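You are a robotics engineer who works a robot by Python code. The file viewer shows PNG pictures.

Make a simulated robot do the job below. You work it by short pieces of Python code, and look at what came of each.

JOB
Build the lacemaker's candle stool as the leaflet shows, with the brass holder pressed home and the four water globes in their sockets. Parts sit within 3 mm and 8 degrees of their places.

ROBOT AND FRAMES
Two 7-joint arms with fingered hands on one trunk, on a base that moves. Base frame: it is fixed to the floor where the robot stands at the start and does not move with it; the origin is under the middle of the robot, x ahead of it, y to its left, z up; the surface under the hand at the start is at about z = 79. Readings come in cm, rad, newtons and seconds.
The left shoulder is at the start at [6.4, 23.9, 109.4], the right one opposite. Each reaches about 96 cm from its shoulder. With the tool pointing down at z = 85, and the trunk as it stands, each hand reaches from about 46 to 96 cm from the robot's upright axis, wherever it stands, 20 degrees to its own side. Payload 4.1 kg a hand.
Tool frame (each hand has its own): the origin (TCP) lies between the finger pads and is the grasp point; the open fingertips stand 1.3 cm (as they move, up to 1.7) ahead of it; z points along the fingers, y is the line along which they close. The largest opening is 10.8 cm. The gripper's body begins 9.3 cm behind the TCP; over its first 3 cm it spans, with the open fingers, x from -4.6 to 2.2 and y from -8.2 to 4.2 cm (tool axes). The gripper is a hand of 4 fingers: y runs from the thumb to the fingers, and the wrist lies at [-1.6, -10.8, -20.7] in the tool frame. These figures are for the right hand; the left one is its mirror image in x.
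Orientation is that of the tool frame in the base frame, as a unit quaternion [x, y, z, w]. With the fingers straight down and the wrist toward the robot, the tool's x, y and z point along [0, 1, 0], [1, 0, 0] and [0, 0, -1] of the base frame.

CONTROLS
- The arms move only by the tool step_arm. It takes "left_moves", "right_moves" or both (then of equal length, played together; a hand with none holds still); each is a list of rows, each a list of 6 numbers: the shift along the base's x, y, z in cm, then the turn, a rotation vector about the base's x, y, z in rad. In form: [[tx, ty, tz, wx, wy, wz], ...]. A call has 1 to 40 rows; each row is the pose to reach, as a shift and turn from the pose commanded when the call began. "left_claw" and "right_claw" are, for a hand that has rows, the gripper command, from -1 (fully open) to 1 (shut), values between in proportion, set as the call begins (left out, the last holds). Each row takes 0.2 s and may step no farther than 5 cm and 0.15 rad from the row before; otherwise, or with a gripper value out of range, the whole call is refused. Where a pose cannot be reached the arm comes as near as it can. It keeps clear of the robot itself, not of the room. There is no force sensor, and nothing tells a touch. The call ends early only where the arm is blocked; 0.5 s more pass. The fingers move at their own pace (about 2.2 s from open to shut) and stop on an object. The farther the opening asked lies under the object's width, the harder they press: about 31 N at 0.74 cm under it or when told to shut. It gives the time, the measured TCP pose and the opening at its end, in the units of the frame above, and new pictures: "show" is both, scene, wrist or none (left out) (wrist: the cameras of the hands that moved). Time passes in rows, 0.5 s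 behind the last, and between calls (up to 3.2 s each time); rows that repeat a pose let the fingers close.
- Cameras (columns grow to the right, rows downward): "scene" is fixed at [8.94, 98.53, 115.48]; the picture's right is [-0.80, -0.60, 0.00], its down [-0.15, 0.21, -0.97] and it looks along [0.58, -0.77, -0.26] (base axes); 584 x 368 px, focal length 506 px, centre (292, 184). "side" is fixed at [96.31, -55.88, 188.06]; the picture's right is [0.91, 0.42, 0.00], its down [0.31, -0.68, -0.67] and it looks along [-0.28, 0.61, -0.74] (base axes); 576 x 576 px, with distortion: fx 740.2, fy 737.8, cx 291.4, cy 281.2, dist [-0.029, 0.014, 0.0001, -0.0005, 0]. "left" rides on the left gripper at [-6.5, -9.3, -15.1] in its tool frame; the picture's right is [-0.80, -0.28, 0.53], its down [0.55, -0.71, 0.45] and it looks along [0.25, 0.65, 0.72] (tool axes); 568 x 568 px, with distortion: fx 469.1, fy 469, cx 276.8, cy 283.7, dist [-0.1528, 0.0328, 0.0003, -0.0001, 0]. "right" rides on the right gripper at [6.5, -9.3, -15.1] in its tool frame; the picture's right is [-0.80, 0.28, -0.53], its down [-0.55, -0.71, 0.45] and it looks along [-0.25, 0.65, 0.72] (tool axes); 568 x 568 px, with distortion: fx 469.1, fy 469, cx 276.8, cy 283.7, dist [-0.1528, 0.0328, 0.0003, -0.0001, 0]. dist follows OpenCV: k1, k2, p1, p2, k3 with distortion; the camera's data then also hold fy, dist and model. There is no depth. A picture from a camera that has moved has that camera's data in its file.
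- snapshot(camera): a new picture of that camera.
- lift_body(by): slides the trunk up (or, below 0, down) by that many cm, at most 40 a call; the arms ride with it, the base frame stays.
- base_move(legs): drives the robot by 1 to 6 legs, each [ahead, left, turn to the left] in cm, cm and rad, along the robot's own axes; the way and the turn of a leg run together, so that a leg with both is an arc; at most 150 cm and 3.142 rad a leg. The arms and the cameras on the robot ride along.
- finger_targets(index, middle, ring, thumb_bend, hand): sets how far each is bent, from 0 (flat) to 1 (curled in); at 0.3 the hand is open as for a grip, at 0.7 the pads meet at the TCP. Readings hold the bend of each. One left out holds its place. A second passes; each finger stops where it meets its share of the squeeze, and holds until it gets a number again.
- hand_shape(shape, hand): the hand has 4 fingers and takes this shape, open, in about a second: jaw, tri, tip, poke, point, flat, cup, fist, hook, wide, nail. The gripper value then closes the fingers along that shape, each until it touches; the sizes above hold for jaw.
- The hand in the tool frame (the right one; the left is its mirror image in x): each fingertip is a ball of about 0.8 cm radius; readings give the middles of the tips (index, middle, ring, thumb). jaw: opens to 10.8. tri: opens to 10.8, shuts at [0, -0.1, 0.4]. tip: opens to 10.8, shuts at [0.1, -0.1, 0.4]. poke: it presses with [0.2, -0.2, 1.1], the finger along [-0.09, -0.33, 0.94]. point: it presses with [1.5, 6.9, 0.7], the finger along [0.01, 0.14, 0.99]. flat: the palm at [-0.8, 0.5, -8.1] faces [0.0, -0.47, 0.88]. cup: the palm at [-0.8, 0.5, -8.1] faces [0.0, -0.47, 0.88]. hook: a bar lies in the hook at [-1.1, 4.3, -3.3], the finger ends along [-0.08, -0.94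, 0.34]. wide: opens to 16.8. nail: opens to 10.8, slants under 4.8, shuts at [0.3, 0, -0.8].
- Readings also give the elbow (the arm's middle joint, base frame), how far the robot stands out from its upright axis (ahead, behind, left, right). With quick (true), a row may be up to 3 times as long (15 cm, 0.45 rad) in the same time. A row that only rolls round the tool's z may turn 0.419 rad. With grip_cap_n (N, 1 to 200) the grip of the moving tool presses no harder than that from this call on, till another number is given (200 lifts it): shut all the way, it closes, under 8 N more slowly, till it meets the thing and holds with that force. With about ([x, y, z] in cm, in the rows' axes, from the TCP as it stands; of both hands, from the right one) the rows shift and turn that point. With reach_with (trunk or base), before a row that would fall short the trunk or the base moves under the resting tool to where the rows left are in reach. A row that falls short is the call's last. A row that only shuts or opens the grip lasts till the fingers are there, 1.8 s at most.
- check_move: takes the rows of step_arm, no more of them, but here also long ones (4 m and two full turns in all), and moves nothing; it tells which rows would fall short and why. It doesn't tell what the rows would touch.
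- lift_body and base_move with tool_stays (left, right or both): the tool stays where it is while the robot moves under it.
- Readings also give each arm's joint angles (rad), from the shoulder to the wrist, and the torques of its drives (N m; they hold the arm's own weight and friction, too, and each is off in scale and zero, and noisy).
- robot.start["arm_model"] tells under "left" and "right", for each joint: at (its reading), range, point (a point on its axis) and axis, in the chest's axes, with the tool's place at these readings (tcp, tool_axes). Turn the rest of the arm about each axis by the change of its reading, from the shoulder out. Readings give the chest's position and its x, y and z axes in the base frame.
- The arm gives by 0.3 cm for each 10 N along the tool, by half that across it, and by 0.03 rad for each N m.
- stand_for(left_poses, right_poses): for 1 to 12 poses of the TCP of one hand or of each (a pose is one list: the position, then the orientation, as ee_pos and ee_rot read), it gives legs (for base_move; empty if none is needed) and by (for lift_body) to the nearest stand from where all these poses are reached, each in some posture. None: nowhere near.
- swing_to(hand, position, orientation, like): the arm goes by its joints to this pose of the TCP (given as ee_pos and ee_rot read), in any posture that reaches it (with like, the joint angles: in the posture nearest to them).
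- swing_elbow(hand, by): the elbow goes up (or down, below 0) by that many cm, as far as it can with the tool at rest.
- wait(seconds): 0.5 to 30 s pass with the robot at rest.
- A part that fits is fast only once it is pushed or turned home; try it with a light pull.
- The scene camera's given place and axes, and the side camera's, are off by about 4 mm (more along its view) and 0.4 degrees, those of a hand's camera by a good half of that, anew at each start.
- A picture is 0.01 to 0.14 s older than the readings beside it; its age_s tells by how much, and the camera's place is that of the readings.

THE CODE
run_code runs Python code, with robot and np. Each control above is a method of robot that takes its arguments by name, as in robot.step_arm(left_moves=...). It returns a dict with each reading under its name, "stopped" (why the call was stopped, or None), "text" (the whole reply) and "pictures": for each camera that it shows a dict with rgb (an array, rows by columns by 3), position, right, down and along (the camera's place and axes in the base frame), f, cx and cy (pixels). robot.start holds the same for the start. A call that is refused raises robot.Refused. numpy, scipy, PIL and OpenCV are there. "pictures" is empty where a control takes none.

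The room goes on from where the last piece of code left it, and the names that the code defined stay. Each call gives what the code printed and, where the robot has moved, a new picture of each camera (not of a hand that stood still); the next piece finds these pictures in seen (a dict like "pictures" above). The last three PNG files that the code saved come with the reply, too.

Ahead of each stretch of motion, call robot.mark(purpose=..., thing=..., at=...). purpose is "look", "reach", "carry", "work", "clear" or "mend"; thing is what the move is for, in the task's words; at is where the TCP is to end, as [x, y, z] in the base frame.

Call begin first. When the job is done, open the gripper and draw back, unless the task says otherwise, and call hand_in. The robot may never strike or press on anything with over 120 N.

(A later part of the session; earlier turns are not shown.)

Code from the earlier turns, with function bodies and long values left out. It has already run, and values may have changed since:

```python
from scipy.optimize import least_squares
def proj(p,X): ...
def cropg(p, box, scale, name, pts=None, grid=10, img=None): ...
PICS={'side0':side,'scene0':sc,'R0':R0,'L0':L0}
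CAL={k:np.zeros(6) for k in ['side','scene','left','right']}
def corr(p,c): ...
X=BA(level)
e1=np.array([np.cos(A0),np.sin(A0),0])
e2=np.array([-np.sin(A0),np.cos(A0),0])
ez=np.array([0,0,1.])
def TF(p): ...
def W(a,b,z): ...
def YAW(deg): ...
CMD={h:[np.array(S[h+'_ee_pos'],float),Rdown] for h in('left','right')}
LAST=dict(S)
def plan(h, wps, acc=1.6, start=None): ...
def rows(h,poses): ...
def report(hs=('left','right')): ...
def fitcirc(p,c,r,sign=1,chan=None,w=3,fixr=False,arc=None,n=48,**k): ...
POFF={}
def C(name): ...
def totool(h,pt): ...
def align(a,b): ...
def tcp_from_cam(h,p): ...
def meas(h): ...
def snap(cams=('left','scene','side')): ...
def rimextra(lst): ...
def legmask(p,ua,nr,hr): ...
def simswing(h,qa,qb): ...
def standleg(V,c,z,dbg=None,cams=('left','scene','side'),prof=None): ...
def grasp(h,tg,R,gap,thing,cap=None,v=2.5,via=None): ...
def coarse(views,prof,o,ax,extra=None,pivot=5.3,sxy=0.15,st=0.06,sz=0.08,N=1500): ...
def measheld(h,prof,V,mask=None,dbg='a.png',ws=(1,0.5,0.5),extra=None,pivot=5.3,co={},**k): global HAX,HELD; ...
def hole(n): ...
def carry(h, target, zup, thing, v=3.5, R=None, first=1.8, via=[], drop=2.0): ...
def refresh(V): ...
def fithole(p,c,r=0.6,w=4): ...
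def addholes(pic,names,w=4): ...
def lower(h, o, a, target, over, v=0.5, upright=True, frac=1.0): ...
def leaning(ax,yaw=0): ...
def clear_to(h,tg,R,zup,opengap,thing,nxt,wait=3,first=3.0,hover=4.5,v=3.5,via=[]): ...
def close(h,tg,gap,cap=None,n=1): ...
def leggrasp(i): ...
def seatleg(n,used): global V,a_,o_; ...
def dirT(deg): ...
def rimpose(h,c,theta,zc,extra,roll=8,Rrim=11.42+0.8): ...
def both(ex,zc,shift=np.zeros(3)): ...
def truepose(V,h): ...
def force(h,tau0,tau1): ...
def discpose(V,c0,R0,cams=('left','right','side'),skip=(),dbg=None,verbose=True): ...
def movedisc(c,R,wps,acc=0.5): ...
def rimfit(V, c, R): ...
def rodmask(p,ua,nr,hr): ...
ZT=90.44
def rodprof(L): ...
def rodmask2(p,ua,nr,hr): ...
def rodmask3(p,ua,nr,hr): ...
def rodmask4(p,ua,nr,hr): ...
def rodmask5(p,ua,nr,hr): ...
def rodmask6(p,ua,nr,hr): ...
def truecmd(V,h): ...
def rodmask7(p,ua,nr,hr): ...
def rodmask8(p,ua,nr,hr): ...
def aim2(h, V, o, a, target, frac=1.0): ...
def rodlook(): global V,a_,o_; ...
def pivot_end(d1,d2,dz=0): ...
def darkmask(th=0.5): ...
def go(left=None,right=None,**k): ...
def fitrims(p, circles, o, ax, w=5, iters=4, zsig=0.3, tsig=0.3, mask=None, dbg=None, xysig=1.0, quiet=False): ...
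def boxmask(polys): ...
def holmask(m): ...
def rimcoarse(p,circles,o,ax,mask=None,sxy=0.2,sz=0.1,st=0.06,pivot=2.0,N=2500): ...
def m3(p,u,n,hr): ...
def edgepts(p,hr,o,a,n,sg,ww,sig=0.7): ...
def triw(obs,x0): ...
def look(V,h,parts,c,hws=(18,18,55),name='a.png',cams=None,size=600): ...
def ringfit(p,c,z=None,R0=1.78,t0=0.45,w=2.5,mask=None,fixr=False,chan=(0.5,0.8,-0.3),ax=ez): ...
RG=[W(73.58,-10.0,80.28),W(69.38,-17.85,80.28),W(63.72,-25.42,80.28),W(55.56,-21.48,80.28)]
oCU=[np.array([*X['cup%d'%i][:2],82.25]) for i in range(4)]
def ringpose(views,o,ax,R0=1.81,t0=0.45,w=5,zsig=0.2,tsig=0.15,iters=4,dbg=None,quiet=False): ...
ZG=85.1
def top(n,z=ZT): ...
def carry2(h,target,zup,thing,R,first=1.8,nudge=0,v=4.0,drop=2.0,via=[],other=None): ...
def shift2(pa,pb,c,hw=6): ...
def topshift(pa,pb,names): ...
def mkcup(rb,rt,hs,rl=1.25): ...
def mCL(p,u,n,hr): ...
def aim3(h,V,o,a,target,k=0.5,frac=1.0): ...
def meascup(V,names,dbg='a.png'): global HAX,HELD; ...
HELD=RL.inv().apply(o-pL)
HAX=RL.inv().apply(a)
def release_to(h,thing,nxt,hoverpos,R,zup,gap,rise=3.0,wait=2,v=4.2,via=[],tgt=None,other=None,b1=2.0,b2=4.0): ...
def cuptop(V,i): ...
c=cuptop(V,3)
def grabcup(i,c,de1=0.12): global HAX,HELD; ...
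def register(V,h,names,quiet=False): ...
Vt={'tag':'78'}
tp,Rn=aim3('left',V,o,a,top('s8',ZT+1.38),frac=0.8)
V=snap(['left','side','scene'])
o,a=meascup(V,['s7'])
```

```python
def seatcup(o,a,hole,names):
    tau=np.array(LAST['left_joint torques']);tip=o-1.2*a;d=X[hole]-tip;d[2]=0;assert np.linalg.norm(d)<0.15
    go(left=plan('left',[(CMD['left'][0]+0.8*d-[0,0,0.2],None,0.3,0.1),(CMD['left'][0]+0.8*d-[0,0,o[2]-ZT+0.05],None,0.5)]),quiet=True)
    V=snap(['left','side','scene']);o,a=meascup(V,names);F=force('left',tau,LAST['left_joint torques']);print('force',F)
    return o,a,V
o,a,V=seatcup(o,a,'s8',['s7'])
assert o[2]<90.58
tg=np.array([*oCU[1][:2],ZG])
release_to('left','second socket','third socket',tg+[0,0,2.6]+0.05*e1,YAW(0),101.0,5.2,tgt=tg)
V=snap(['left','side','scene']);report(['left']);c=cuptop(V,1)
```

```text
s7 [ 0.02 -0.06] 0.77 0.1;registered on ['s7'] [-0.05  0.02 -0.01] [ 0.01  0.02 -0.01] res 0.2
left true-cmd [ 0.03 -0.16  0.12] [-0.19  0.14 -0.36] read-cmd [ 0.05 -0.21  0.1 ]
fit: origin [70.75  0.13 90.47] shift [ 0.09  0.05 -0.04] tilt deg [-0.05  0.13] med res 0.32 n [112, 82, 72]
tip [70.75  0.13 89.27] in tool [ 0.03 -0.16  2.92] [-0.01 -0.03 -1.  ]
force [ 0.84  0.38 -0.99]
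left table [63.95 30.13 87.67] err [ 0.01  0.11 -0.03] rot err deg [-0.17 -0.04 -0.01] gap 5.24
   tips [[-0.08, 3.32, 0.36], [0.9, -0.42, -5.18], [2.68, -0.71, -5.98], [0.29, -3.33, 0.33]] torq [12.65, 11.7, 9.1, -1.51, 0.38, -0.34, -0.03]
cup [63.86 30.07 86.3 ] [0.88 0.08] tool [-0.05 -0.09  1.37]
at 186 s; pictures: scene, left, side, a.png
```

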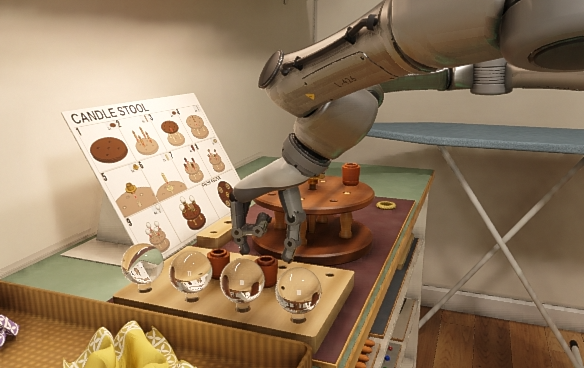

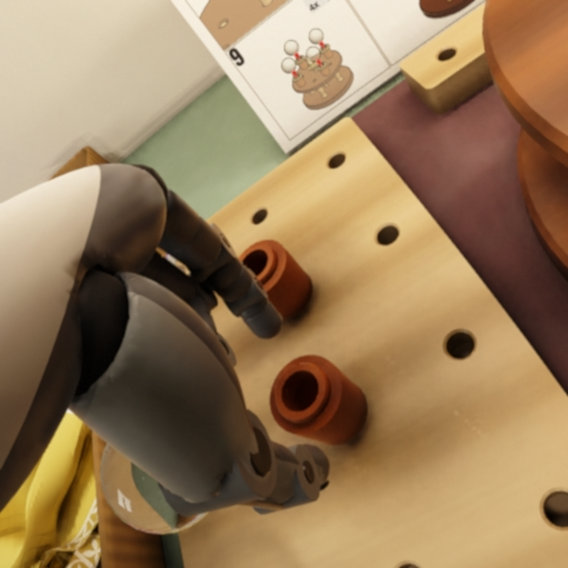

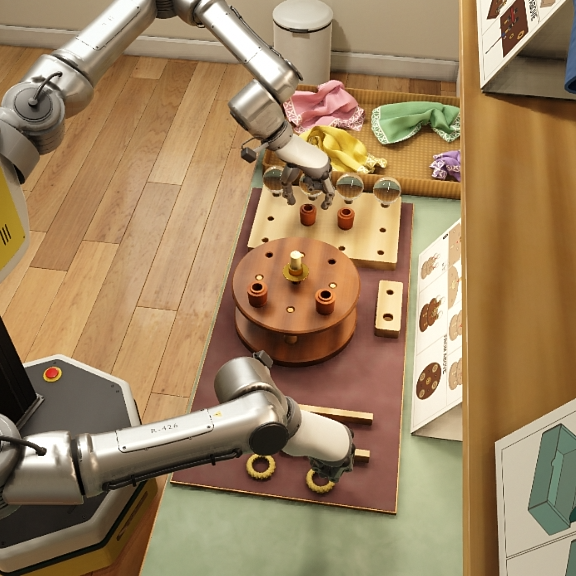

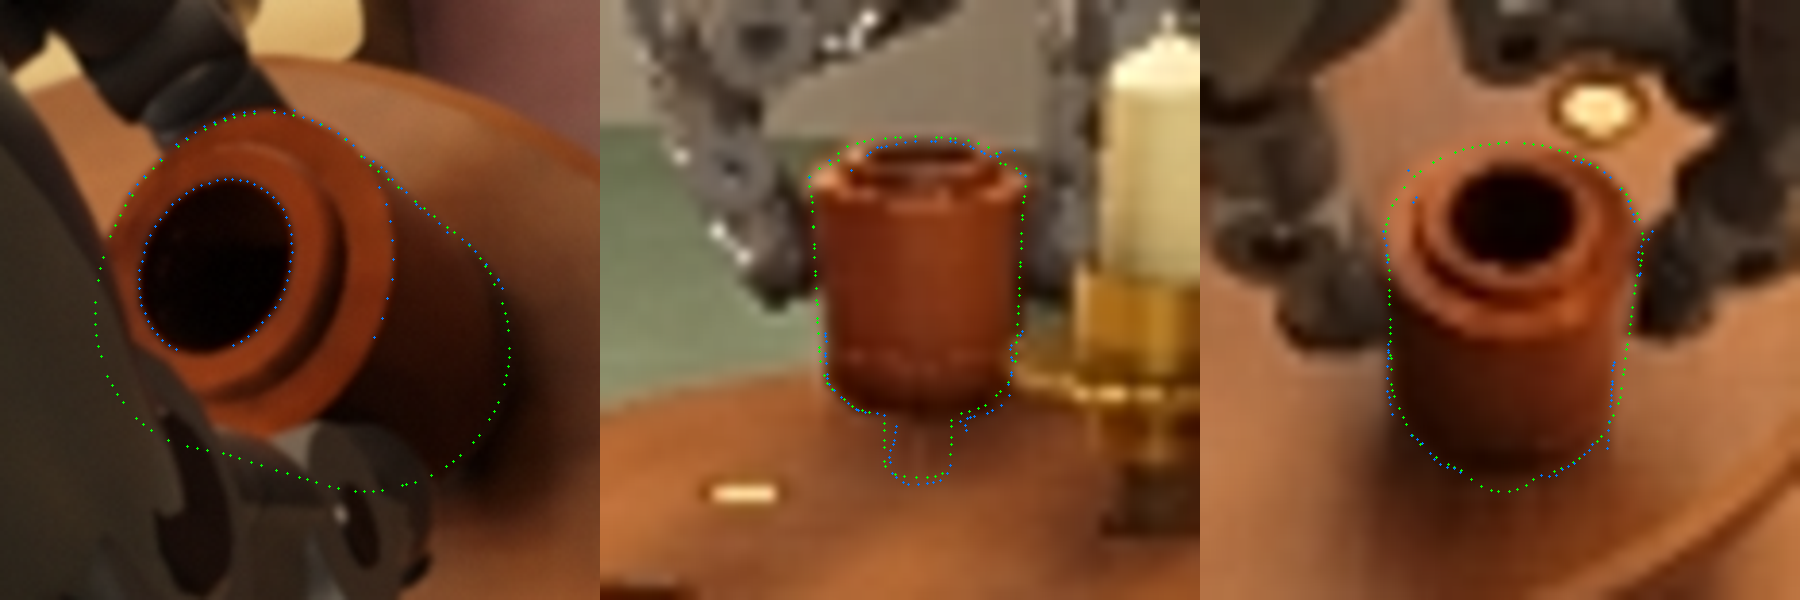

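```python
topshift(C('side58'),V['side'],['s0','s2','s5','s7'])
grabcup(1,c,de1=0.15)
HELD[1]-=0.08
carry2('left',top('s0',ZT+1.8),96.5,'third socket',YAW(0))
V=snap(['left','side','scene']);o,a=meascup(V,['s1','s3','s7','s5','s2']);print('hole',TF(X['s0']))
```

```text
s0 [0.39 0.24] 0.034 [[ 0.08 -0.05  0.  ]]
s2 [0.47 0.12] 0.02 [[ 0.09 -0.02 -0.  ]]
s5 [ 0.64 -0.39] 0.093 [[0.1  0.11 0.  ]]
s7 [0.32 0.08] 0.04 [[ 0.06 -0.01  0.  ]]
cup [63.95 30.09 86.3 ] [0.89 0.08] tool [-0.04  0.04 -0.94]
cup [63.88 29.96 86.3 ] [0.91 0.16] tool [-0.2  -0.06 -0.98]
gap 2.89
[-0.03  0.02  3.02] [-0.04 -0.02 -1.  ]
  s1 [0.05 0.01] 0.77 0.08;  s3 [0.08 0.  ] 0.73 0.29;  s7 [ 0.07 -0.05] 0.77 0.09;  s5 [ 0.04 -0.1 ] 1.14 0.2;  s2 [ 0.03 -0.01] 0.57 0.18;registered on ['s1', 's3', 's7', 's2'] [ 0.02  0.04 -0.01] [ 0.01  0.02 -0.02] res 1.0
left true-cmd [-0.05 -0.1   0.  ] [-0.28  0.32 -0.35] read-cmd [-0.   -0.11  0.02]
fit: origin [58.85 11.44 92.41] shift [-0.13 -0.2   0.16] tilt deg [0.2  0.56] med res 0.25 n [122, 86, 98]
tip [58.85 11.42 91.21] in tool [-0.24 -0.19  2.86] [-0.04 -0.02 -1.  ]
hole [59.04 11.75 90.35]
at 192 s; pictures: scene, left, side, a.png
```

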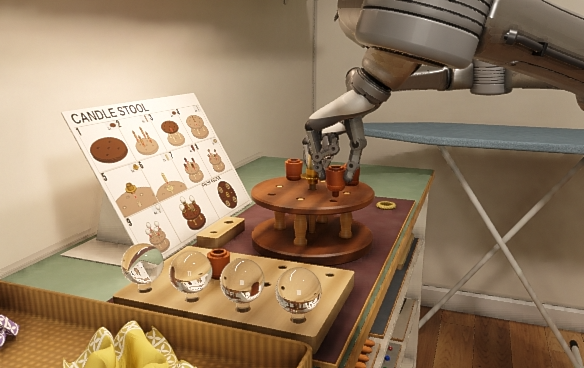

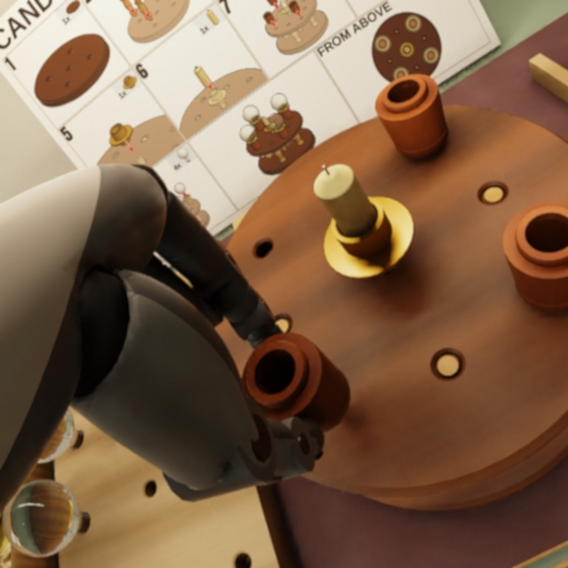

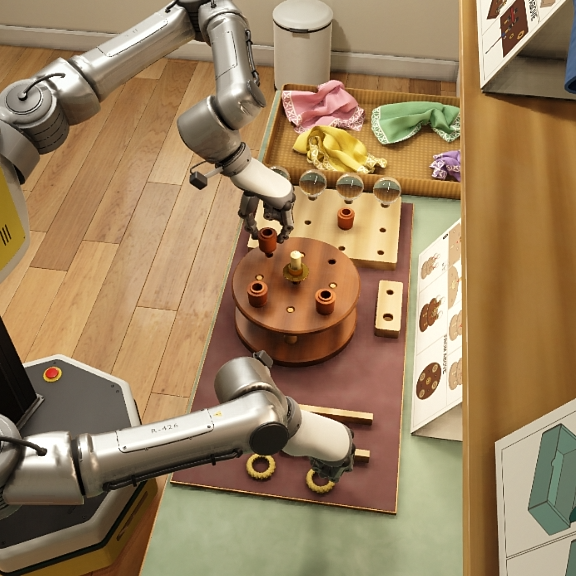

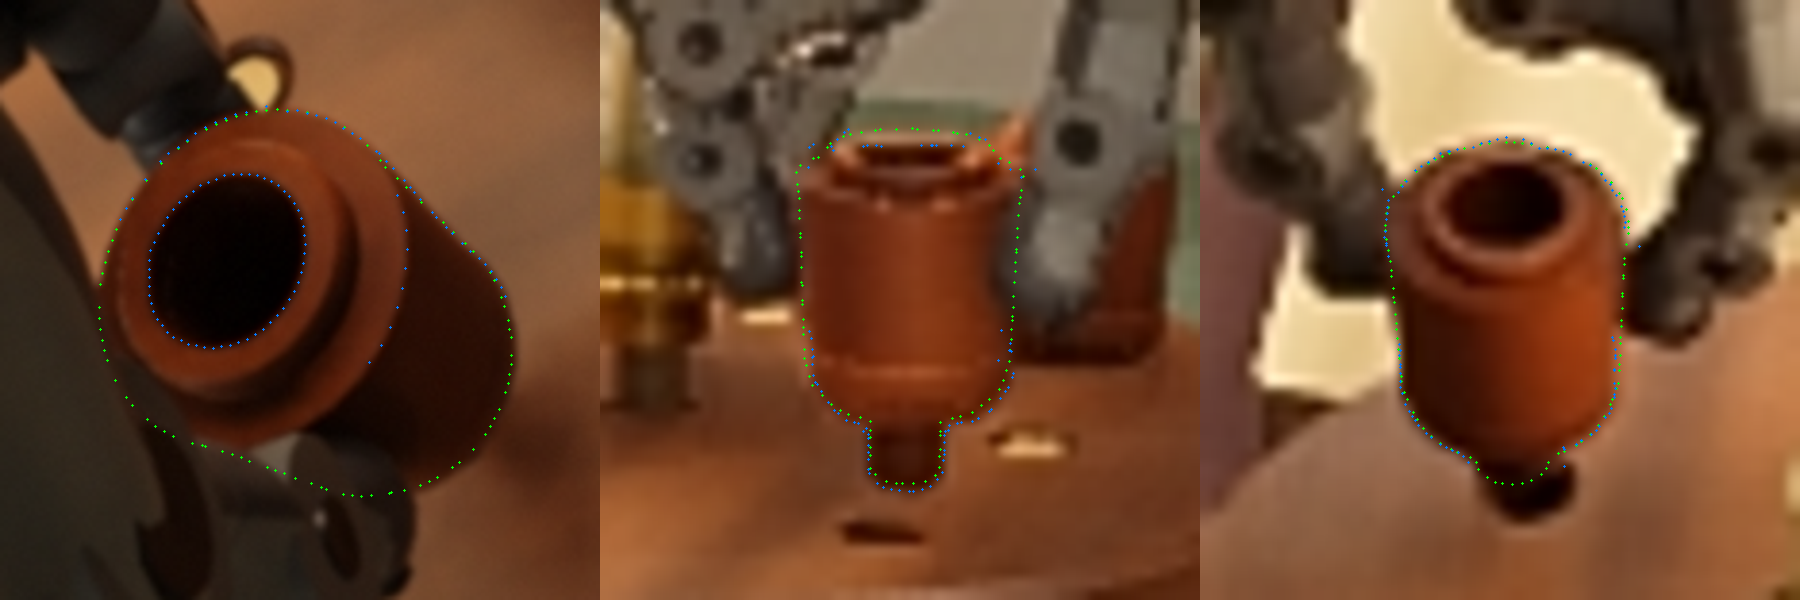

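```python
tp,Rn=aim3('left',V,o,a,top('s0',ZT+1.42),frac=0.8)
go(left=plan('left',[(tp,Rn,0.45)]),quiet=True)
V=snap(['left','side','scene']);o,a=meascup(V,['s3','s7','s2']);print('hole',TF(X['s0']))
```

```text
s3 [-0.08 -0.03] 0.76 0.2;  s7 [-0.07 -0.03] 0.77 0.09;  s2 [-0.15 -0.04] 0.57 0.18;registered on ['s3', 's7', 's2'] [-0.04 -0.04  0.02] [-0.04  0.04 -0.03] res 0.9
left true-cmd [ 0.02 -0.07  0.03] [ 0.01  0.01 -0.34] read-cmd [-0.04 -0.1  -0.01]
fit: origin [59.07 11.67 91.88] shift [-0.01 -0.06 -0.01] tilt deg [0.35 0.51] med res 0.21 n [123, 88, 95]
tip [59.06 11.65 90.68] in tool [-0.3  -0.2   2.87] [-0.03 -0.02 -1.  ]
hole [59.04 11.75 90.35]
at 193 s; pictures: scene, left, side, a.png
```

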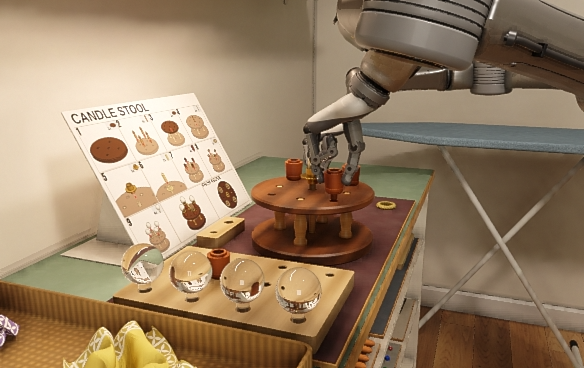

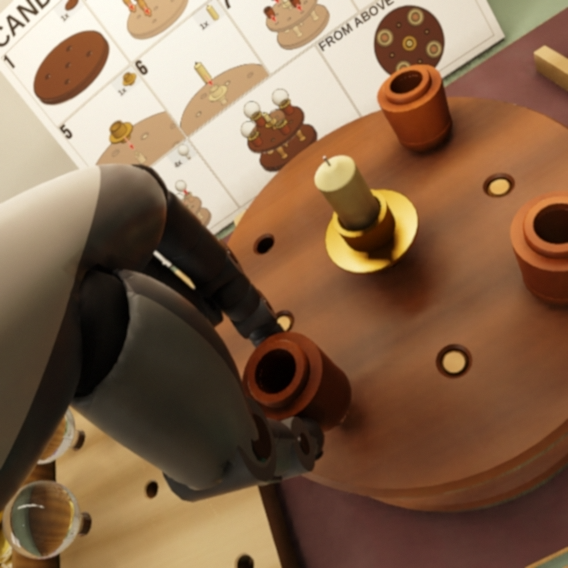

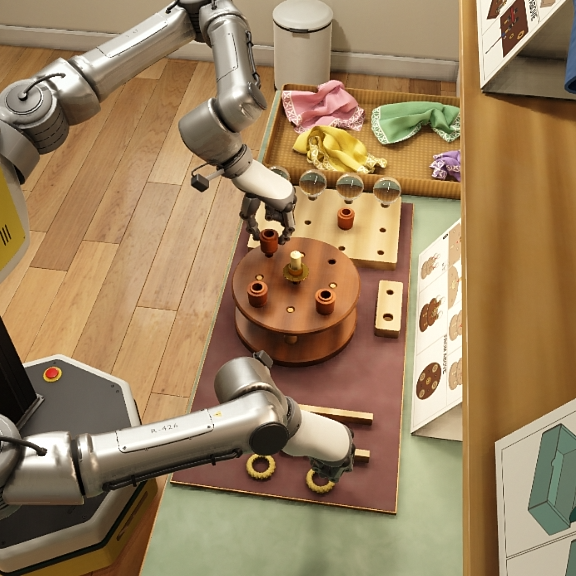

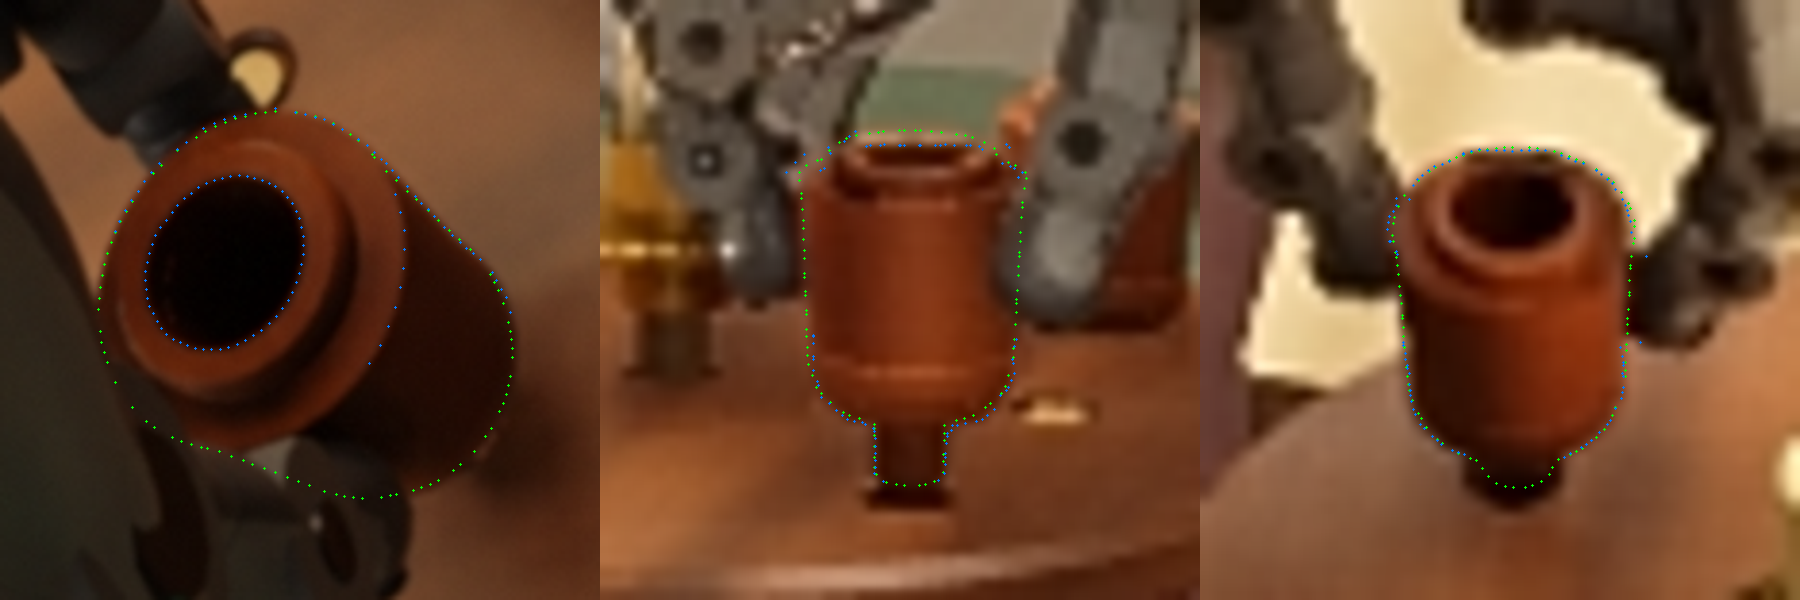

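```python
o=o-0.03*e2
o,a,V=seatcup(o,a,'s0',['s3','s7','s2'])
assert o[2]<90.6
tg=np.array([*oCU[2][:2],ZG])
release_to('left','third socket','fourth socket',tg+[0,0,2.6]+0.05*e1,YAW(0),97.0,5.2,tgt=tg,rise=2.8,via=[(W(61.5,19,97.2),None,4.0,3)],b1=0.5)
V=snap(['left','side','scene']);report(['left']);c=cuptop(V,2)
```

```text
s3 [-0.1  -0.07] 0.77 0.17;  s7 [-0.1  -0.07] 0.77 0.1;  s2 [-0.16 -0.06] 0.56 0.19;registered on ['s3', 's7', 's2'] [-0.07 -0.03  0.05] [-0.03  0.05 -0.03] res 0.8
left true-cmd [-0.04 -0.1   0.09] [ 0.15  0.02 -0.31] read-cmd [-0.13 -0.16  0.06]
fit: origin [59.05 11.75 90.41] shift [ 0.06  0.   -0.04] tilt deg [-0.13  0.4 ] med res 0.31 n [127, 81, 92]
tip [59.05 11.75 89.21] in tool [-0.29 -0.14  2.92] [-0.03 -0.02 -1.  ]
force [ 0.09  1.24 -0.08]
left table [71.58 29.88 87.84] err [-0.17 -0.12  0.14] rot err deg [-0.1   0.   -0.07] gap 5.16
   tips [[0.03, 3.39, 0.45], [0.97, -0.39, -5.03], [2.7, -0.76, -6.07], [0.34, -3.4, 0.33]] torq [15.48, 12.97, 9.67, -2.06, 0.63, -0.57, -0.11]
cup [71.7  30.11 86.3 ] [0.88 0.07] tool [0.23 0.12 1.54]
at 199 s; pictures: scene, left, side, a.png
```

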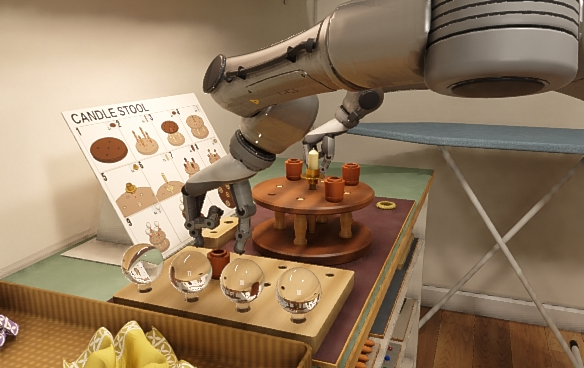

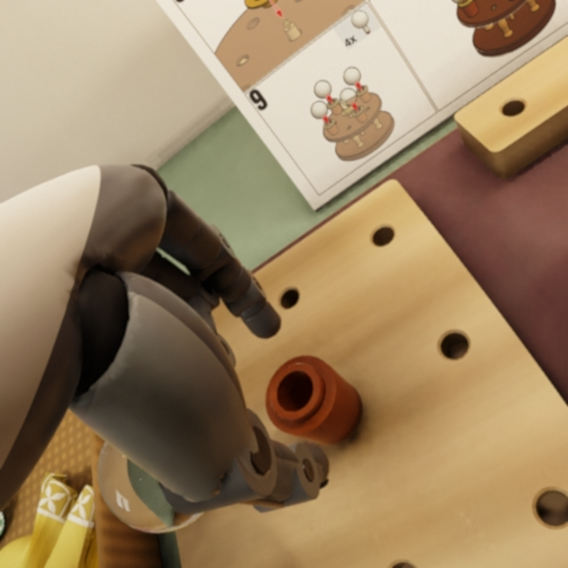

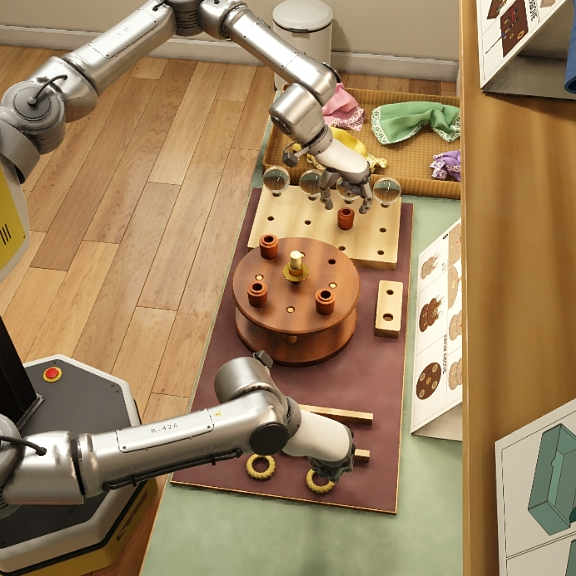

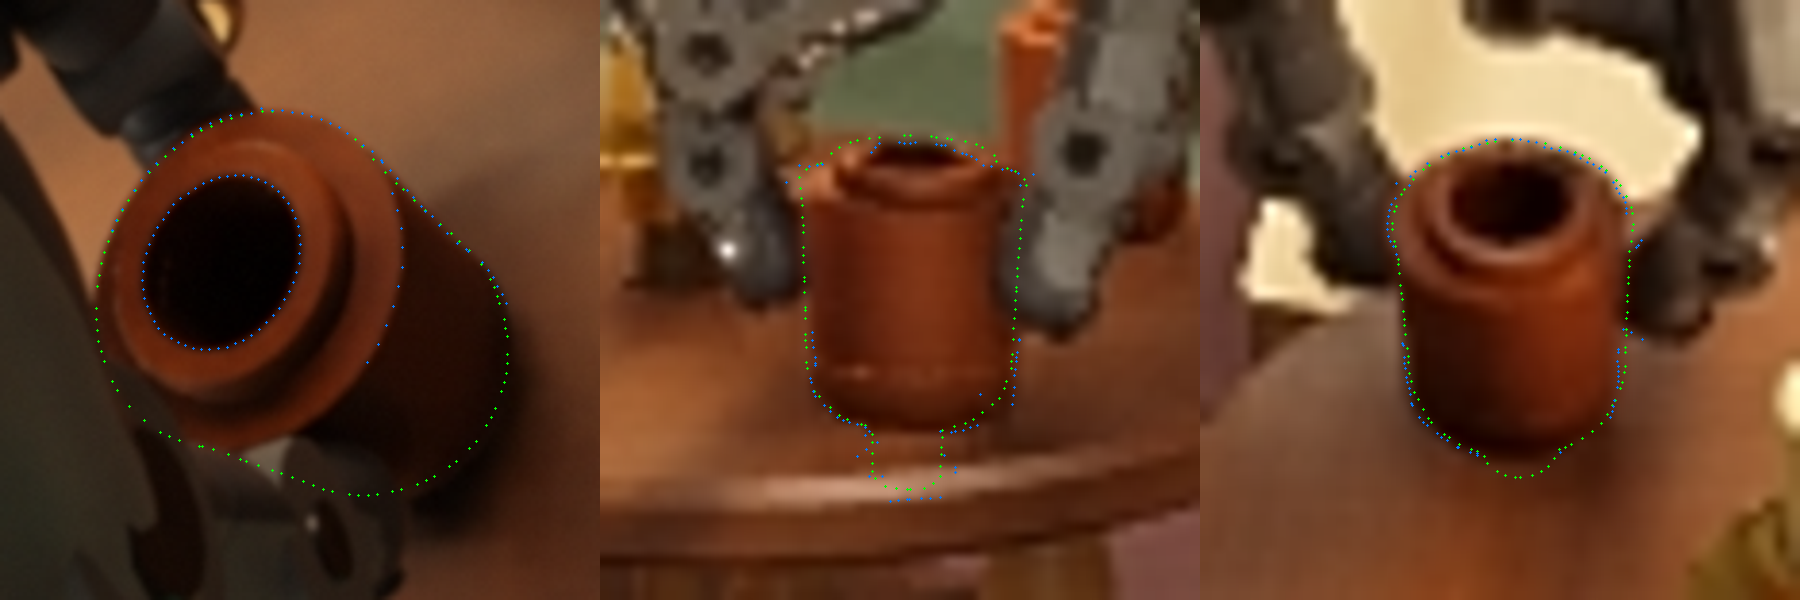

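```python
grabcup(2,W(71.7,30.04,86.3),de1=0.15)
HELD=np.array([0.5*(HELD[0]+(HELD+3*HAX)[0]),-0.17,2.9])
carry2('left',top('s2',ZT+1.75)+0.05*e1+0.1*e2,96.5,'fourth socket',YAW(0))
V=snap(['left','side','scene']);o,a=meascup(V,['s5','s7','s1']);print('hole',TF(X['s2']))
```

```text
cup [71.66 29.89 86.3 ] [0.87 0.09] tool [-0.03 -0.2  -1.22]
cup [71.55 30.01 86.3 ] [0.9  0.13] tool [ 0.12 -0.15 -1.1 ]
gap 3.71
Traceback (most recent call last):
  File "code135", line 1, in <module>
    grabcup(2,W(71.7,30.04,86.3),de1=0.15)
    ~~~~~~~^^^^^^^^^^^^^^^^^^^^^^^^^^^^^^^
  File "code128", line 7, in grabcup
    V=snap(['left']);c2=cuptop(V,i);print('gap',LAST['left_finger_gap']);assert 2.6<LAST['left_finger_gap']<3.3
                                                                                ^^^^^^^^^^^^^^^^^^^^^^^^^^^^^^^
AssertionError
at 201 s; pictures: scene, left, side
```

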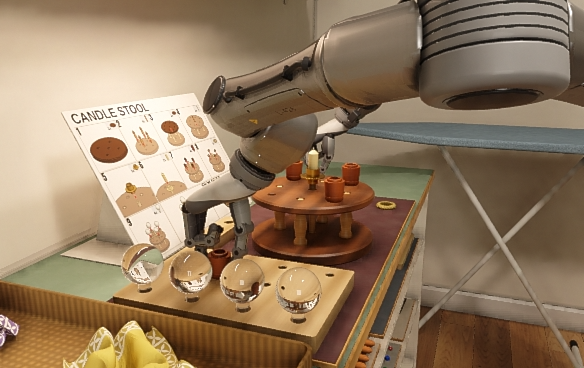

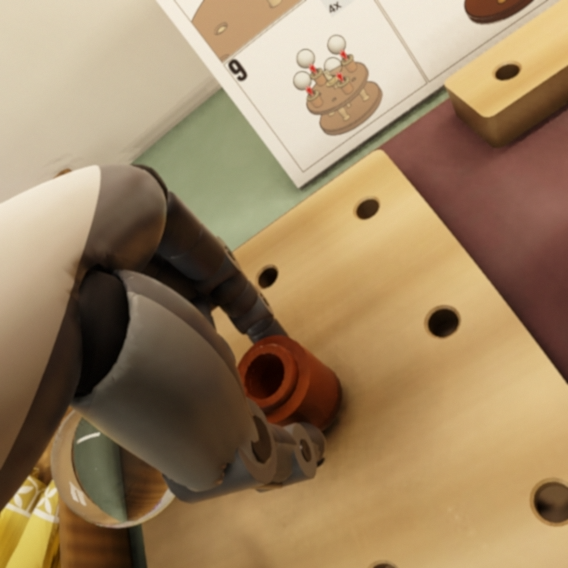

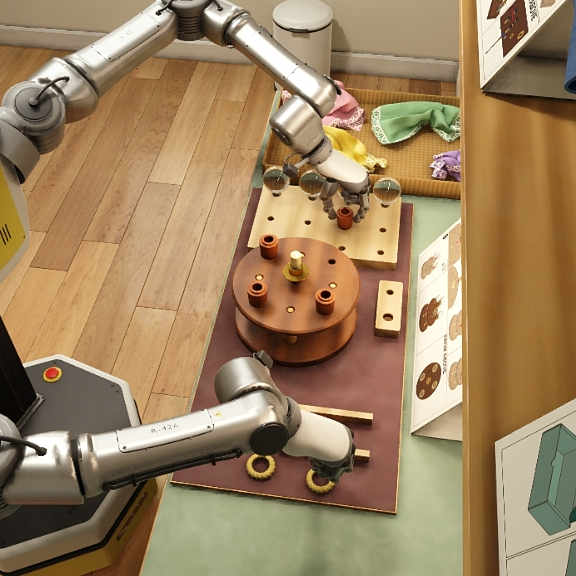

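```python
V=snap(['left']);c2=cuptop(V,2);t=totool('left',c2)
cropg(V['left'],(200,300,380,480),4,'b.png')
HELD=np.array([0.5*t[0],-0.15,2.9]);HAX=(t-HELD)/np.linalg.norm(t-HELD);print(HELD,HAX)
go(left=[(CMD['left'][0]+[0,0,0.1],CMD['left'][1]),(CMD['left'][0]+[0,0,0.5],CMD['left'][1])],quiet=True) if False else None
carry2('left',top('s2',ZT+1.75)+0.05*e1+0.1*e2,96.5,'fourth socket',YAW(0))
V=snap(['left','side','scene']);print(LAST['left_finger_gap']);o,a=meascup(V,['s5','s7','s1']);print('hole',TF(X['s2']))
```

```text
cup [71.55 30.01 86.3 ] [0.9  0.13] tool [ 0.12 -0.14 -1.1 ]
[ 0.06 -0.15  2.9 ] [ 0.01  0.   -1.  ]
2.71
  s5 [-0.08 -0.05] 0.77 0.08;  s1 [-0.12 -0.02] 0.78 0.08;registered on ['s5', 's1'] [-0.03 -0.02  0.12] [-0.03  0.03 -0.01] res 0.8
left true-cmd [-0.11 -0.05  0.03] [-0.12 -0.09 -0.09] read-cmd [-0.22 -0.09  0.07]
fit: origin [70.62 11.74 92.31] shift [ 0.04 -0.06  0.1 ] tilt deg [-1.75 -0.95] med res 0.29 n [117, 94, 92]
tip [70.66 11.76 91.11] in tool [ 0.   -0.11  2.8 ] [-0.   -0.03 -1.  ]
hole [70.64 11.75 90.35]
at 204 s; pictures: scene, left, side, b.png, a.png
```

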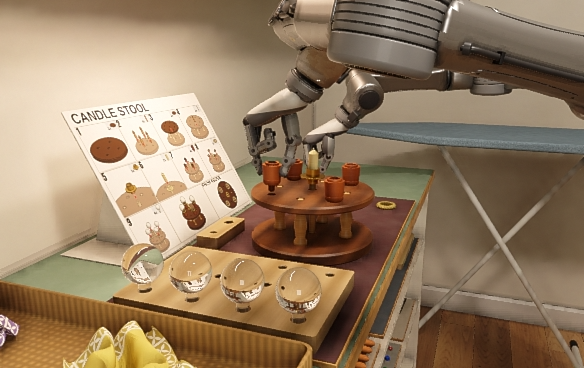

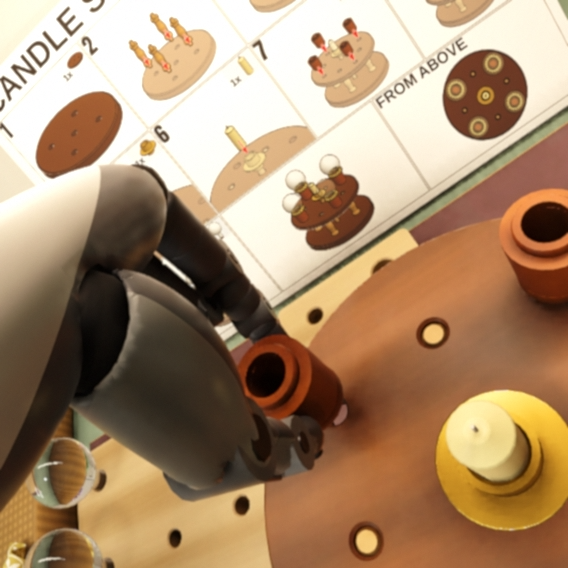

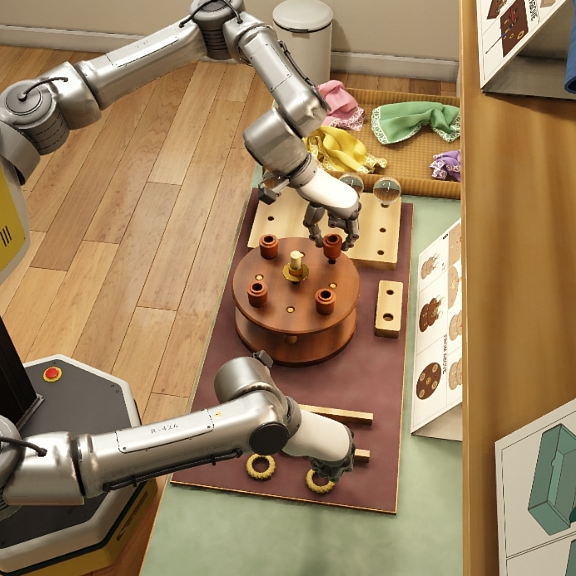

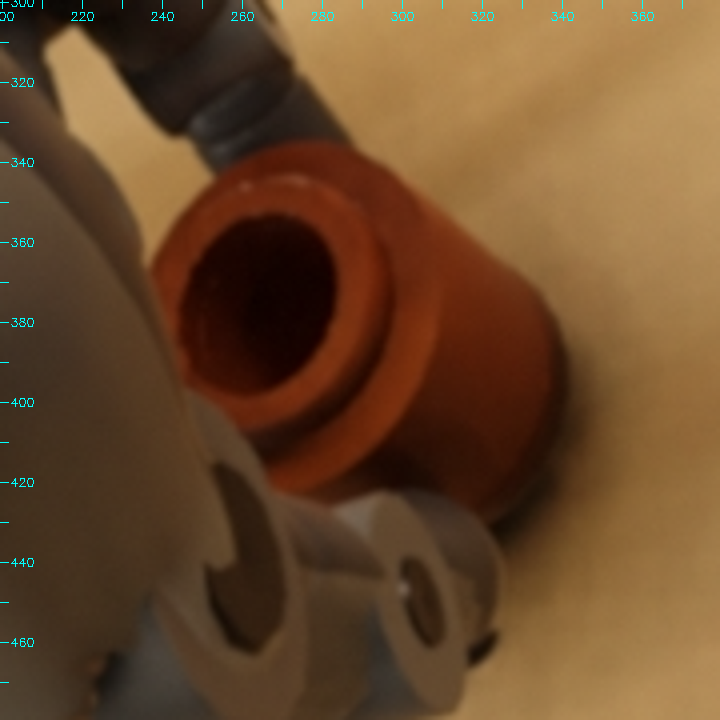

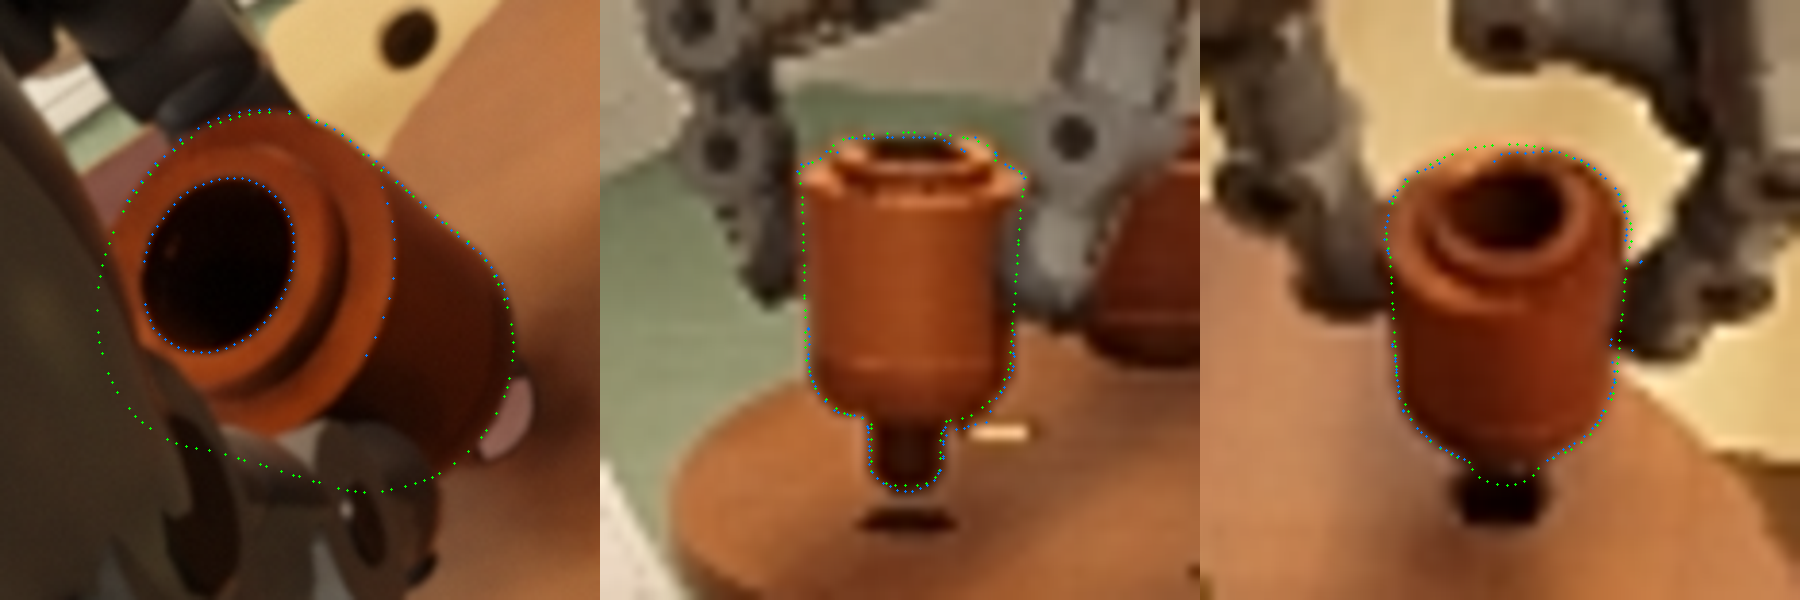

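```python
tp,Rn=aim3('left',V,o,a,top('s2',ZT+1.42),frac=0.8)
go(left=plan('left',[(tp,Rn,0.45)]),quiet=True)
V=snap(['left','side','scene']);o,a=meascup(V,['s5','s1']);print('hole',TF(X['s2']))
o,a,V=seatcup(o,a,'s2',['s5','s1'])
```

```text
s5 [-0.01  0.04] 0.77 0.09;  s1 [-0.07  0.08] 0.78 0.1;registered on ['s5', 's1'] [ 0.05 -0.03  0.09] [-0.03 -0.02 -0.01] res 0.9
left true-cmd [ 0.05  0.02 -0.04] [-0.37  0.03 -0.06] read-cmd [-0.02  0.07  0.05]
fit: origin [70.74 11.75 91.83] shift [ 0.   -0.02  0.02] tilt deg [-0.53  0.31] med res 0.21 n [115, 88, 93]
tip [70.76 11.75 90.63] in tool [-0.02 -0.11  2.78] [-0.   -0.03 -1.  ]
hole [70.64 11.75 90.35]
  s5 [-0.03 -0.07] 0.77 0.1;  s1 [-0.06 -0.05] 0.78 0.09;registered on ['s5', 's1'] [-0.04  0.01  0.07] [-0.    0.03 -0.01] res 0.5
left true-cmd [ 0.04 -0.08 -0.03] [-0.24  0.01 -0.08] read-cmd [-0.01 -0.14 -0.  ]
fit: origin [70.64 11.67 90.37] shift [-0.01  0.01 -0.02] tilt deg [-0.17  0.26] med res 0.3 n [116, 82, 79]
tip [70.64 11.66 89.17] in tool [-0.01 -0.11  2.8 ] [ 0.   -0.03 -1.  ]
force [-0.35  0.38 -0.58]
at 207 s; pictures: scene, left, side, a.png
```

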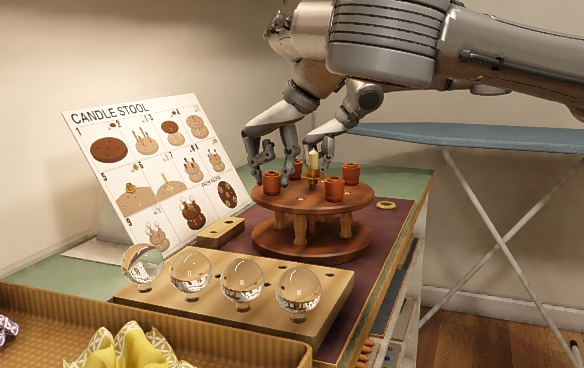

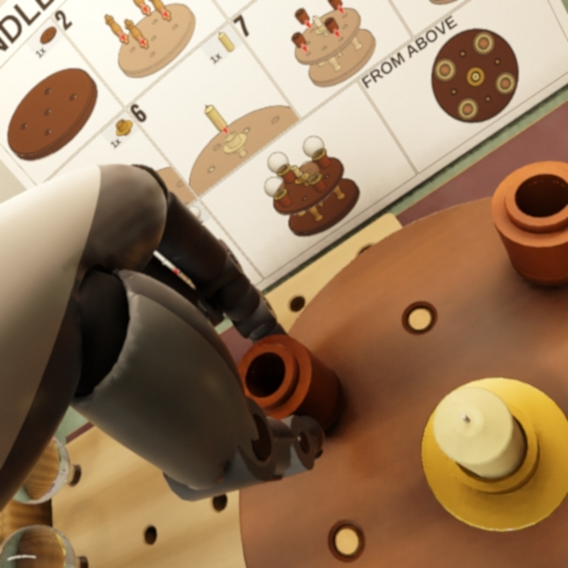

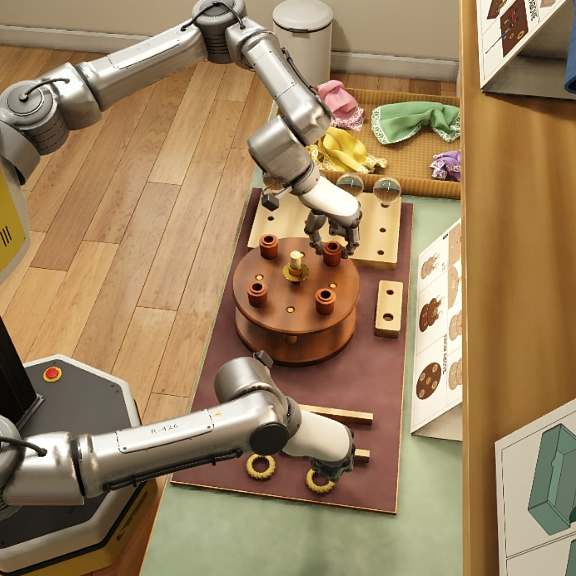

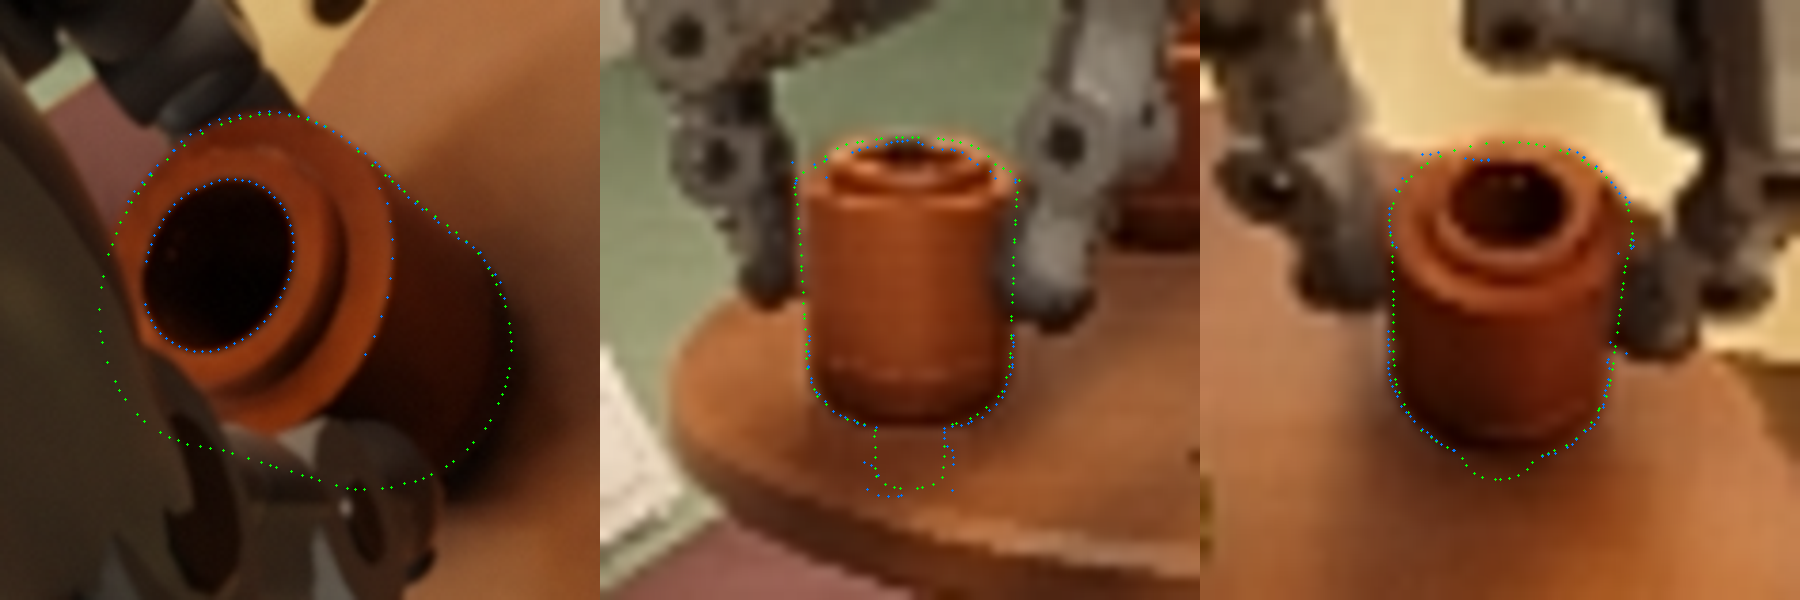

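```python
q0=np.array(LAST['left_joint angles']);print(q0)
for i in range(4):
    for yaw in (30,45,60):
        g=X['glo%d'%i]+[0,0,0.4]
        ps=plan('left',[(CMD['left'][0]+[0,0,4],None,4,2),(g+[0,0,10],YAW(yaw),4,2),(g,YAW(yaw),4)])
        r=robot.check_move(left_moves=rows('left',ps));print(i,yaw,r['text'].split('\n')[0][:150])
```

```text
[ 1.42  1.34 -1.26  1.78 -1.95  1.25 -2.01]
0 30 every row is in reach
0 45 every row is in reach
0 60 every row is in reach
1 30 every row is in reach
1 45 every row is in reach
1 60 every row is in reach
2 30 every row is in reach
2 45 every row is in reach
2 60 every row is in reach
3 30 every row is in reach
3 45 every row is in reach
3 60 every row is in reach
at 207 s; pictures: scene, side
```

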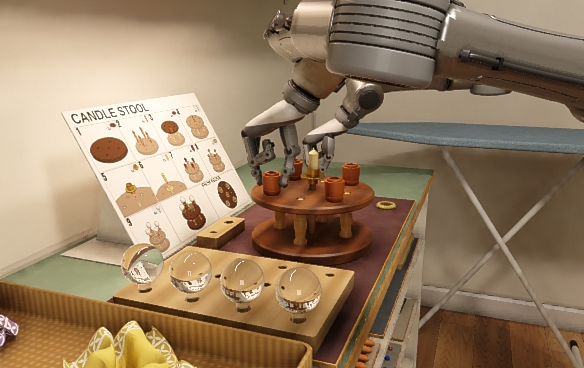

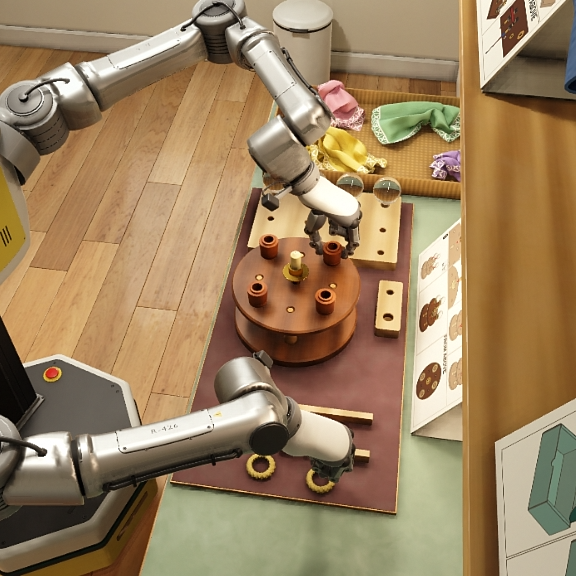

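```python
g=np.array([*X['glo3'][:2],93.0])
release_to('left','fourth socket','first globe',g,YAW(40),97.0,6.0,tgt=X['glo3']+[0,0,0.4],rise=2.8,b1=0.5)
robot.mark(purpose='mend',thing='first ring',at=[float(v) for v in RG[0]])
r=robot.hand_shape(shape='nail',hand='right');print(r['text'][:1500])
V=snap(['left','right','side','scene'])
```

```text
t: 213.1
left_ee_pos: [65.45, 58.71, 93.03]
left_ee_rot: [0.291, 0.957, 0.0, 0.002]
left_finger_gap: 6.24
left_shape: tip
left_bend: [0.47, 0.93, 0.95, 0.45]
left_fingertips: [[0.02, 3.68, 0.48], [0.97, -0.41, -5.06], [2.71, -0.64, -5.97], [0.38, -3.79, 0.25]]
left_joint angles: [1.326, 1.51, -1.297, 1.365, -1.967, 1.288, -1.922]
left_joint torques: [19.75, 10.72, 9.43, -1.64, 0.27, -0.26, -0.07]
left_elbow: [25.12, 57.57, 117.78]
right_ee_pos: [78.29, -4.51, 84.83]
right_ee_rot: [0.599, 0.801, 0.0, 0.002]
right_finger_gap: 10.61
right_shape: nail
right_bend: [0.33, 0.92, 0.96, 0.14]
right_fingertips: [[0.28, 5.59, 0.44], [-1.01, -0.66, -4.81], [-2.67, -0.65, -6.06], [-0.66, -5.81, 0.3]]
right_joint angles: [1.445, 0.641, -1.302, 1.121, -1.909, 0.948, -2.546]
right_joint torques: [28.75, 10.59, 9.32, -0.93, 0.32, -0.69, 0.0]
right_elbow: [46.24, -33.7, 110.1]
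trunk travel left (down, up): [-59.7, 34.3]
robot x, y, heading: [-0.16, -0.09, 0.001]
stands out: [84.8, 28.9, 65.0, 41.2]
chest position: [0.6, 0.16, 108.73]
chest axes: [[1.0, 0.0, -0.0048], [0.0, 1.0, -0.0016], [0.0048, 0.0016, 1.0]]
at 213 s; pictures: scene, right, left, side
```

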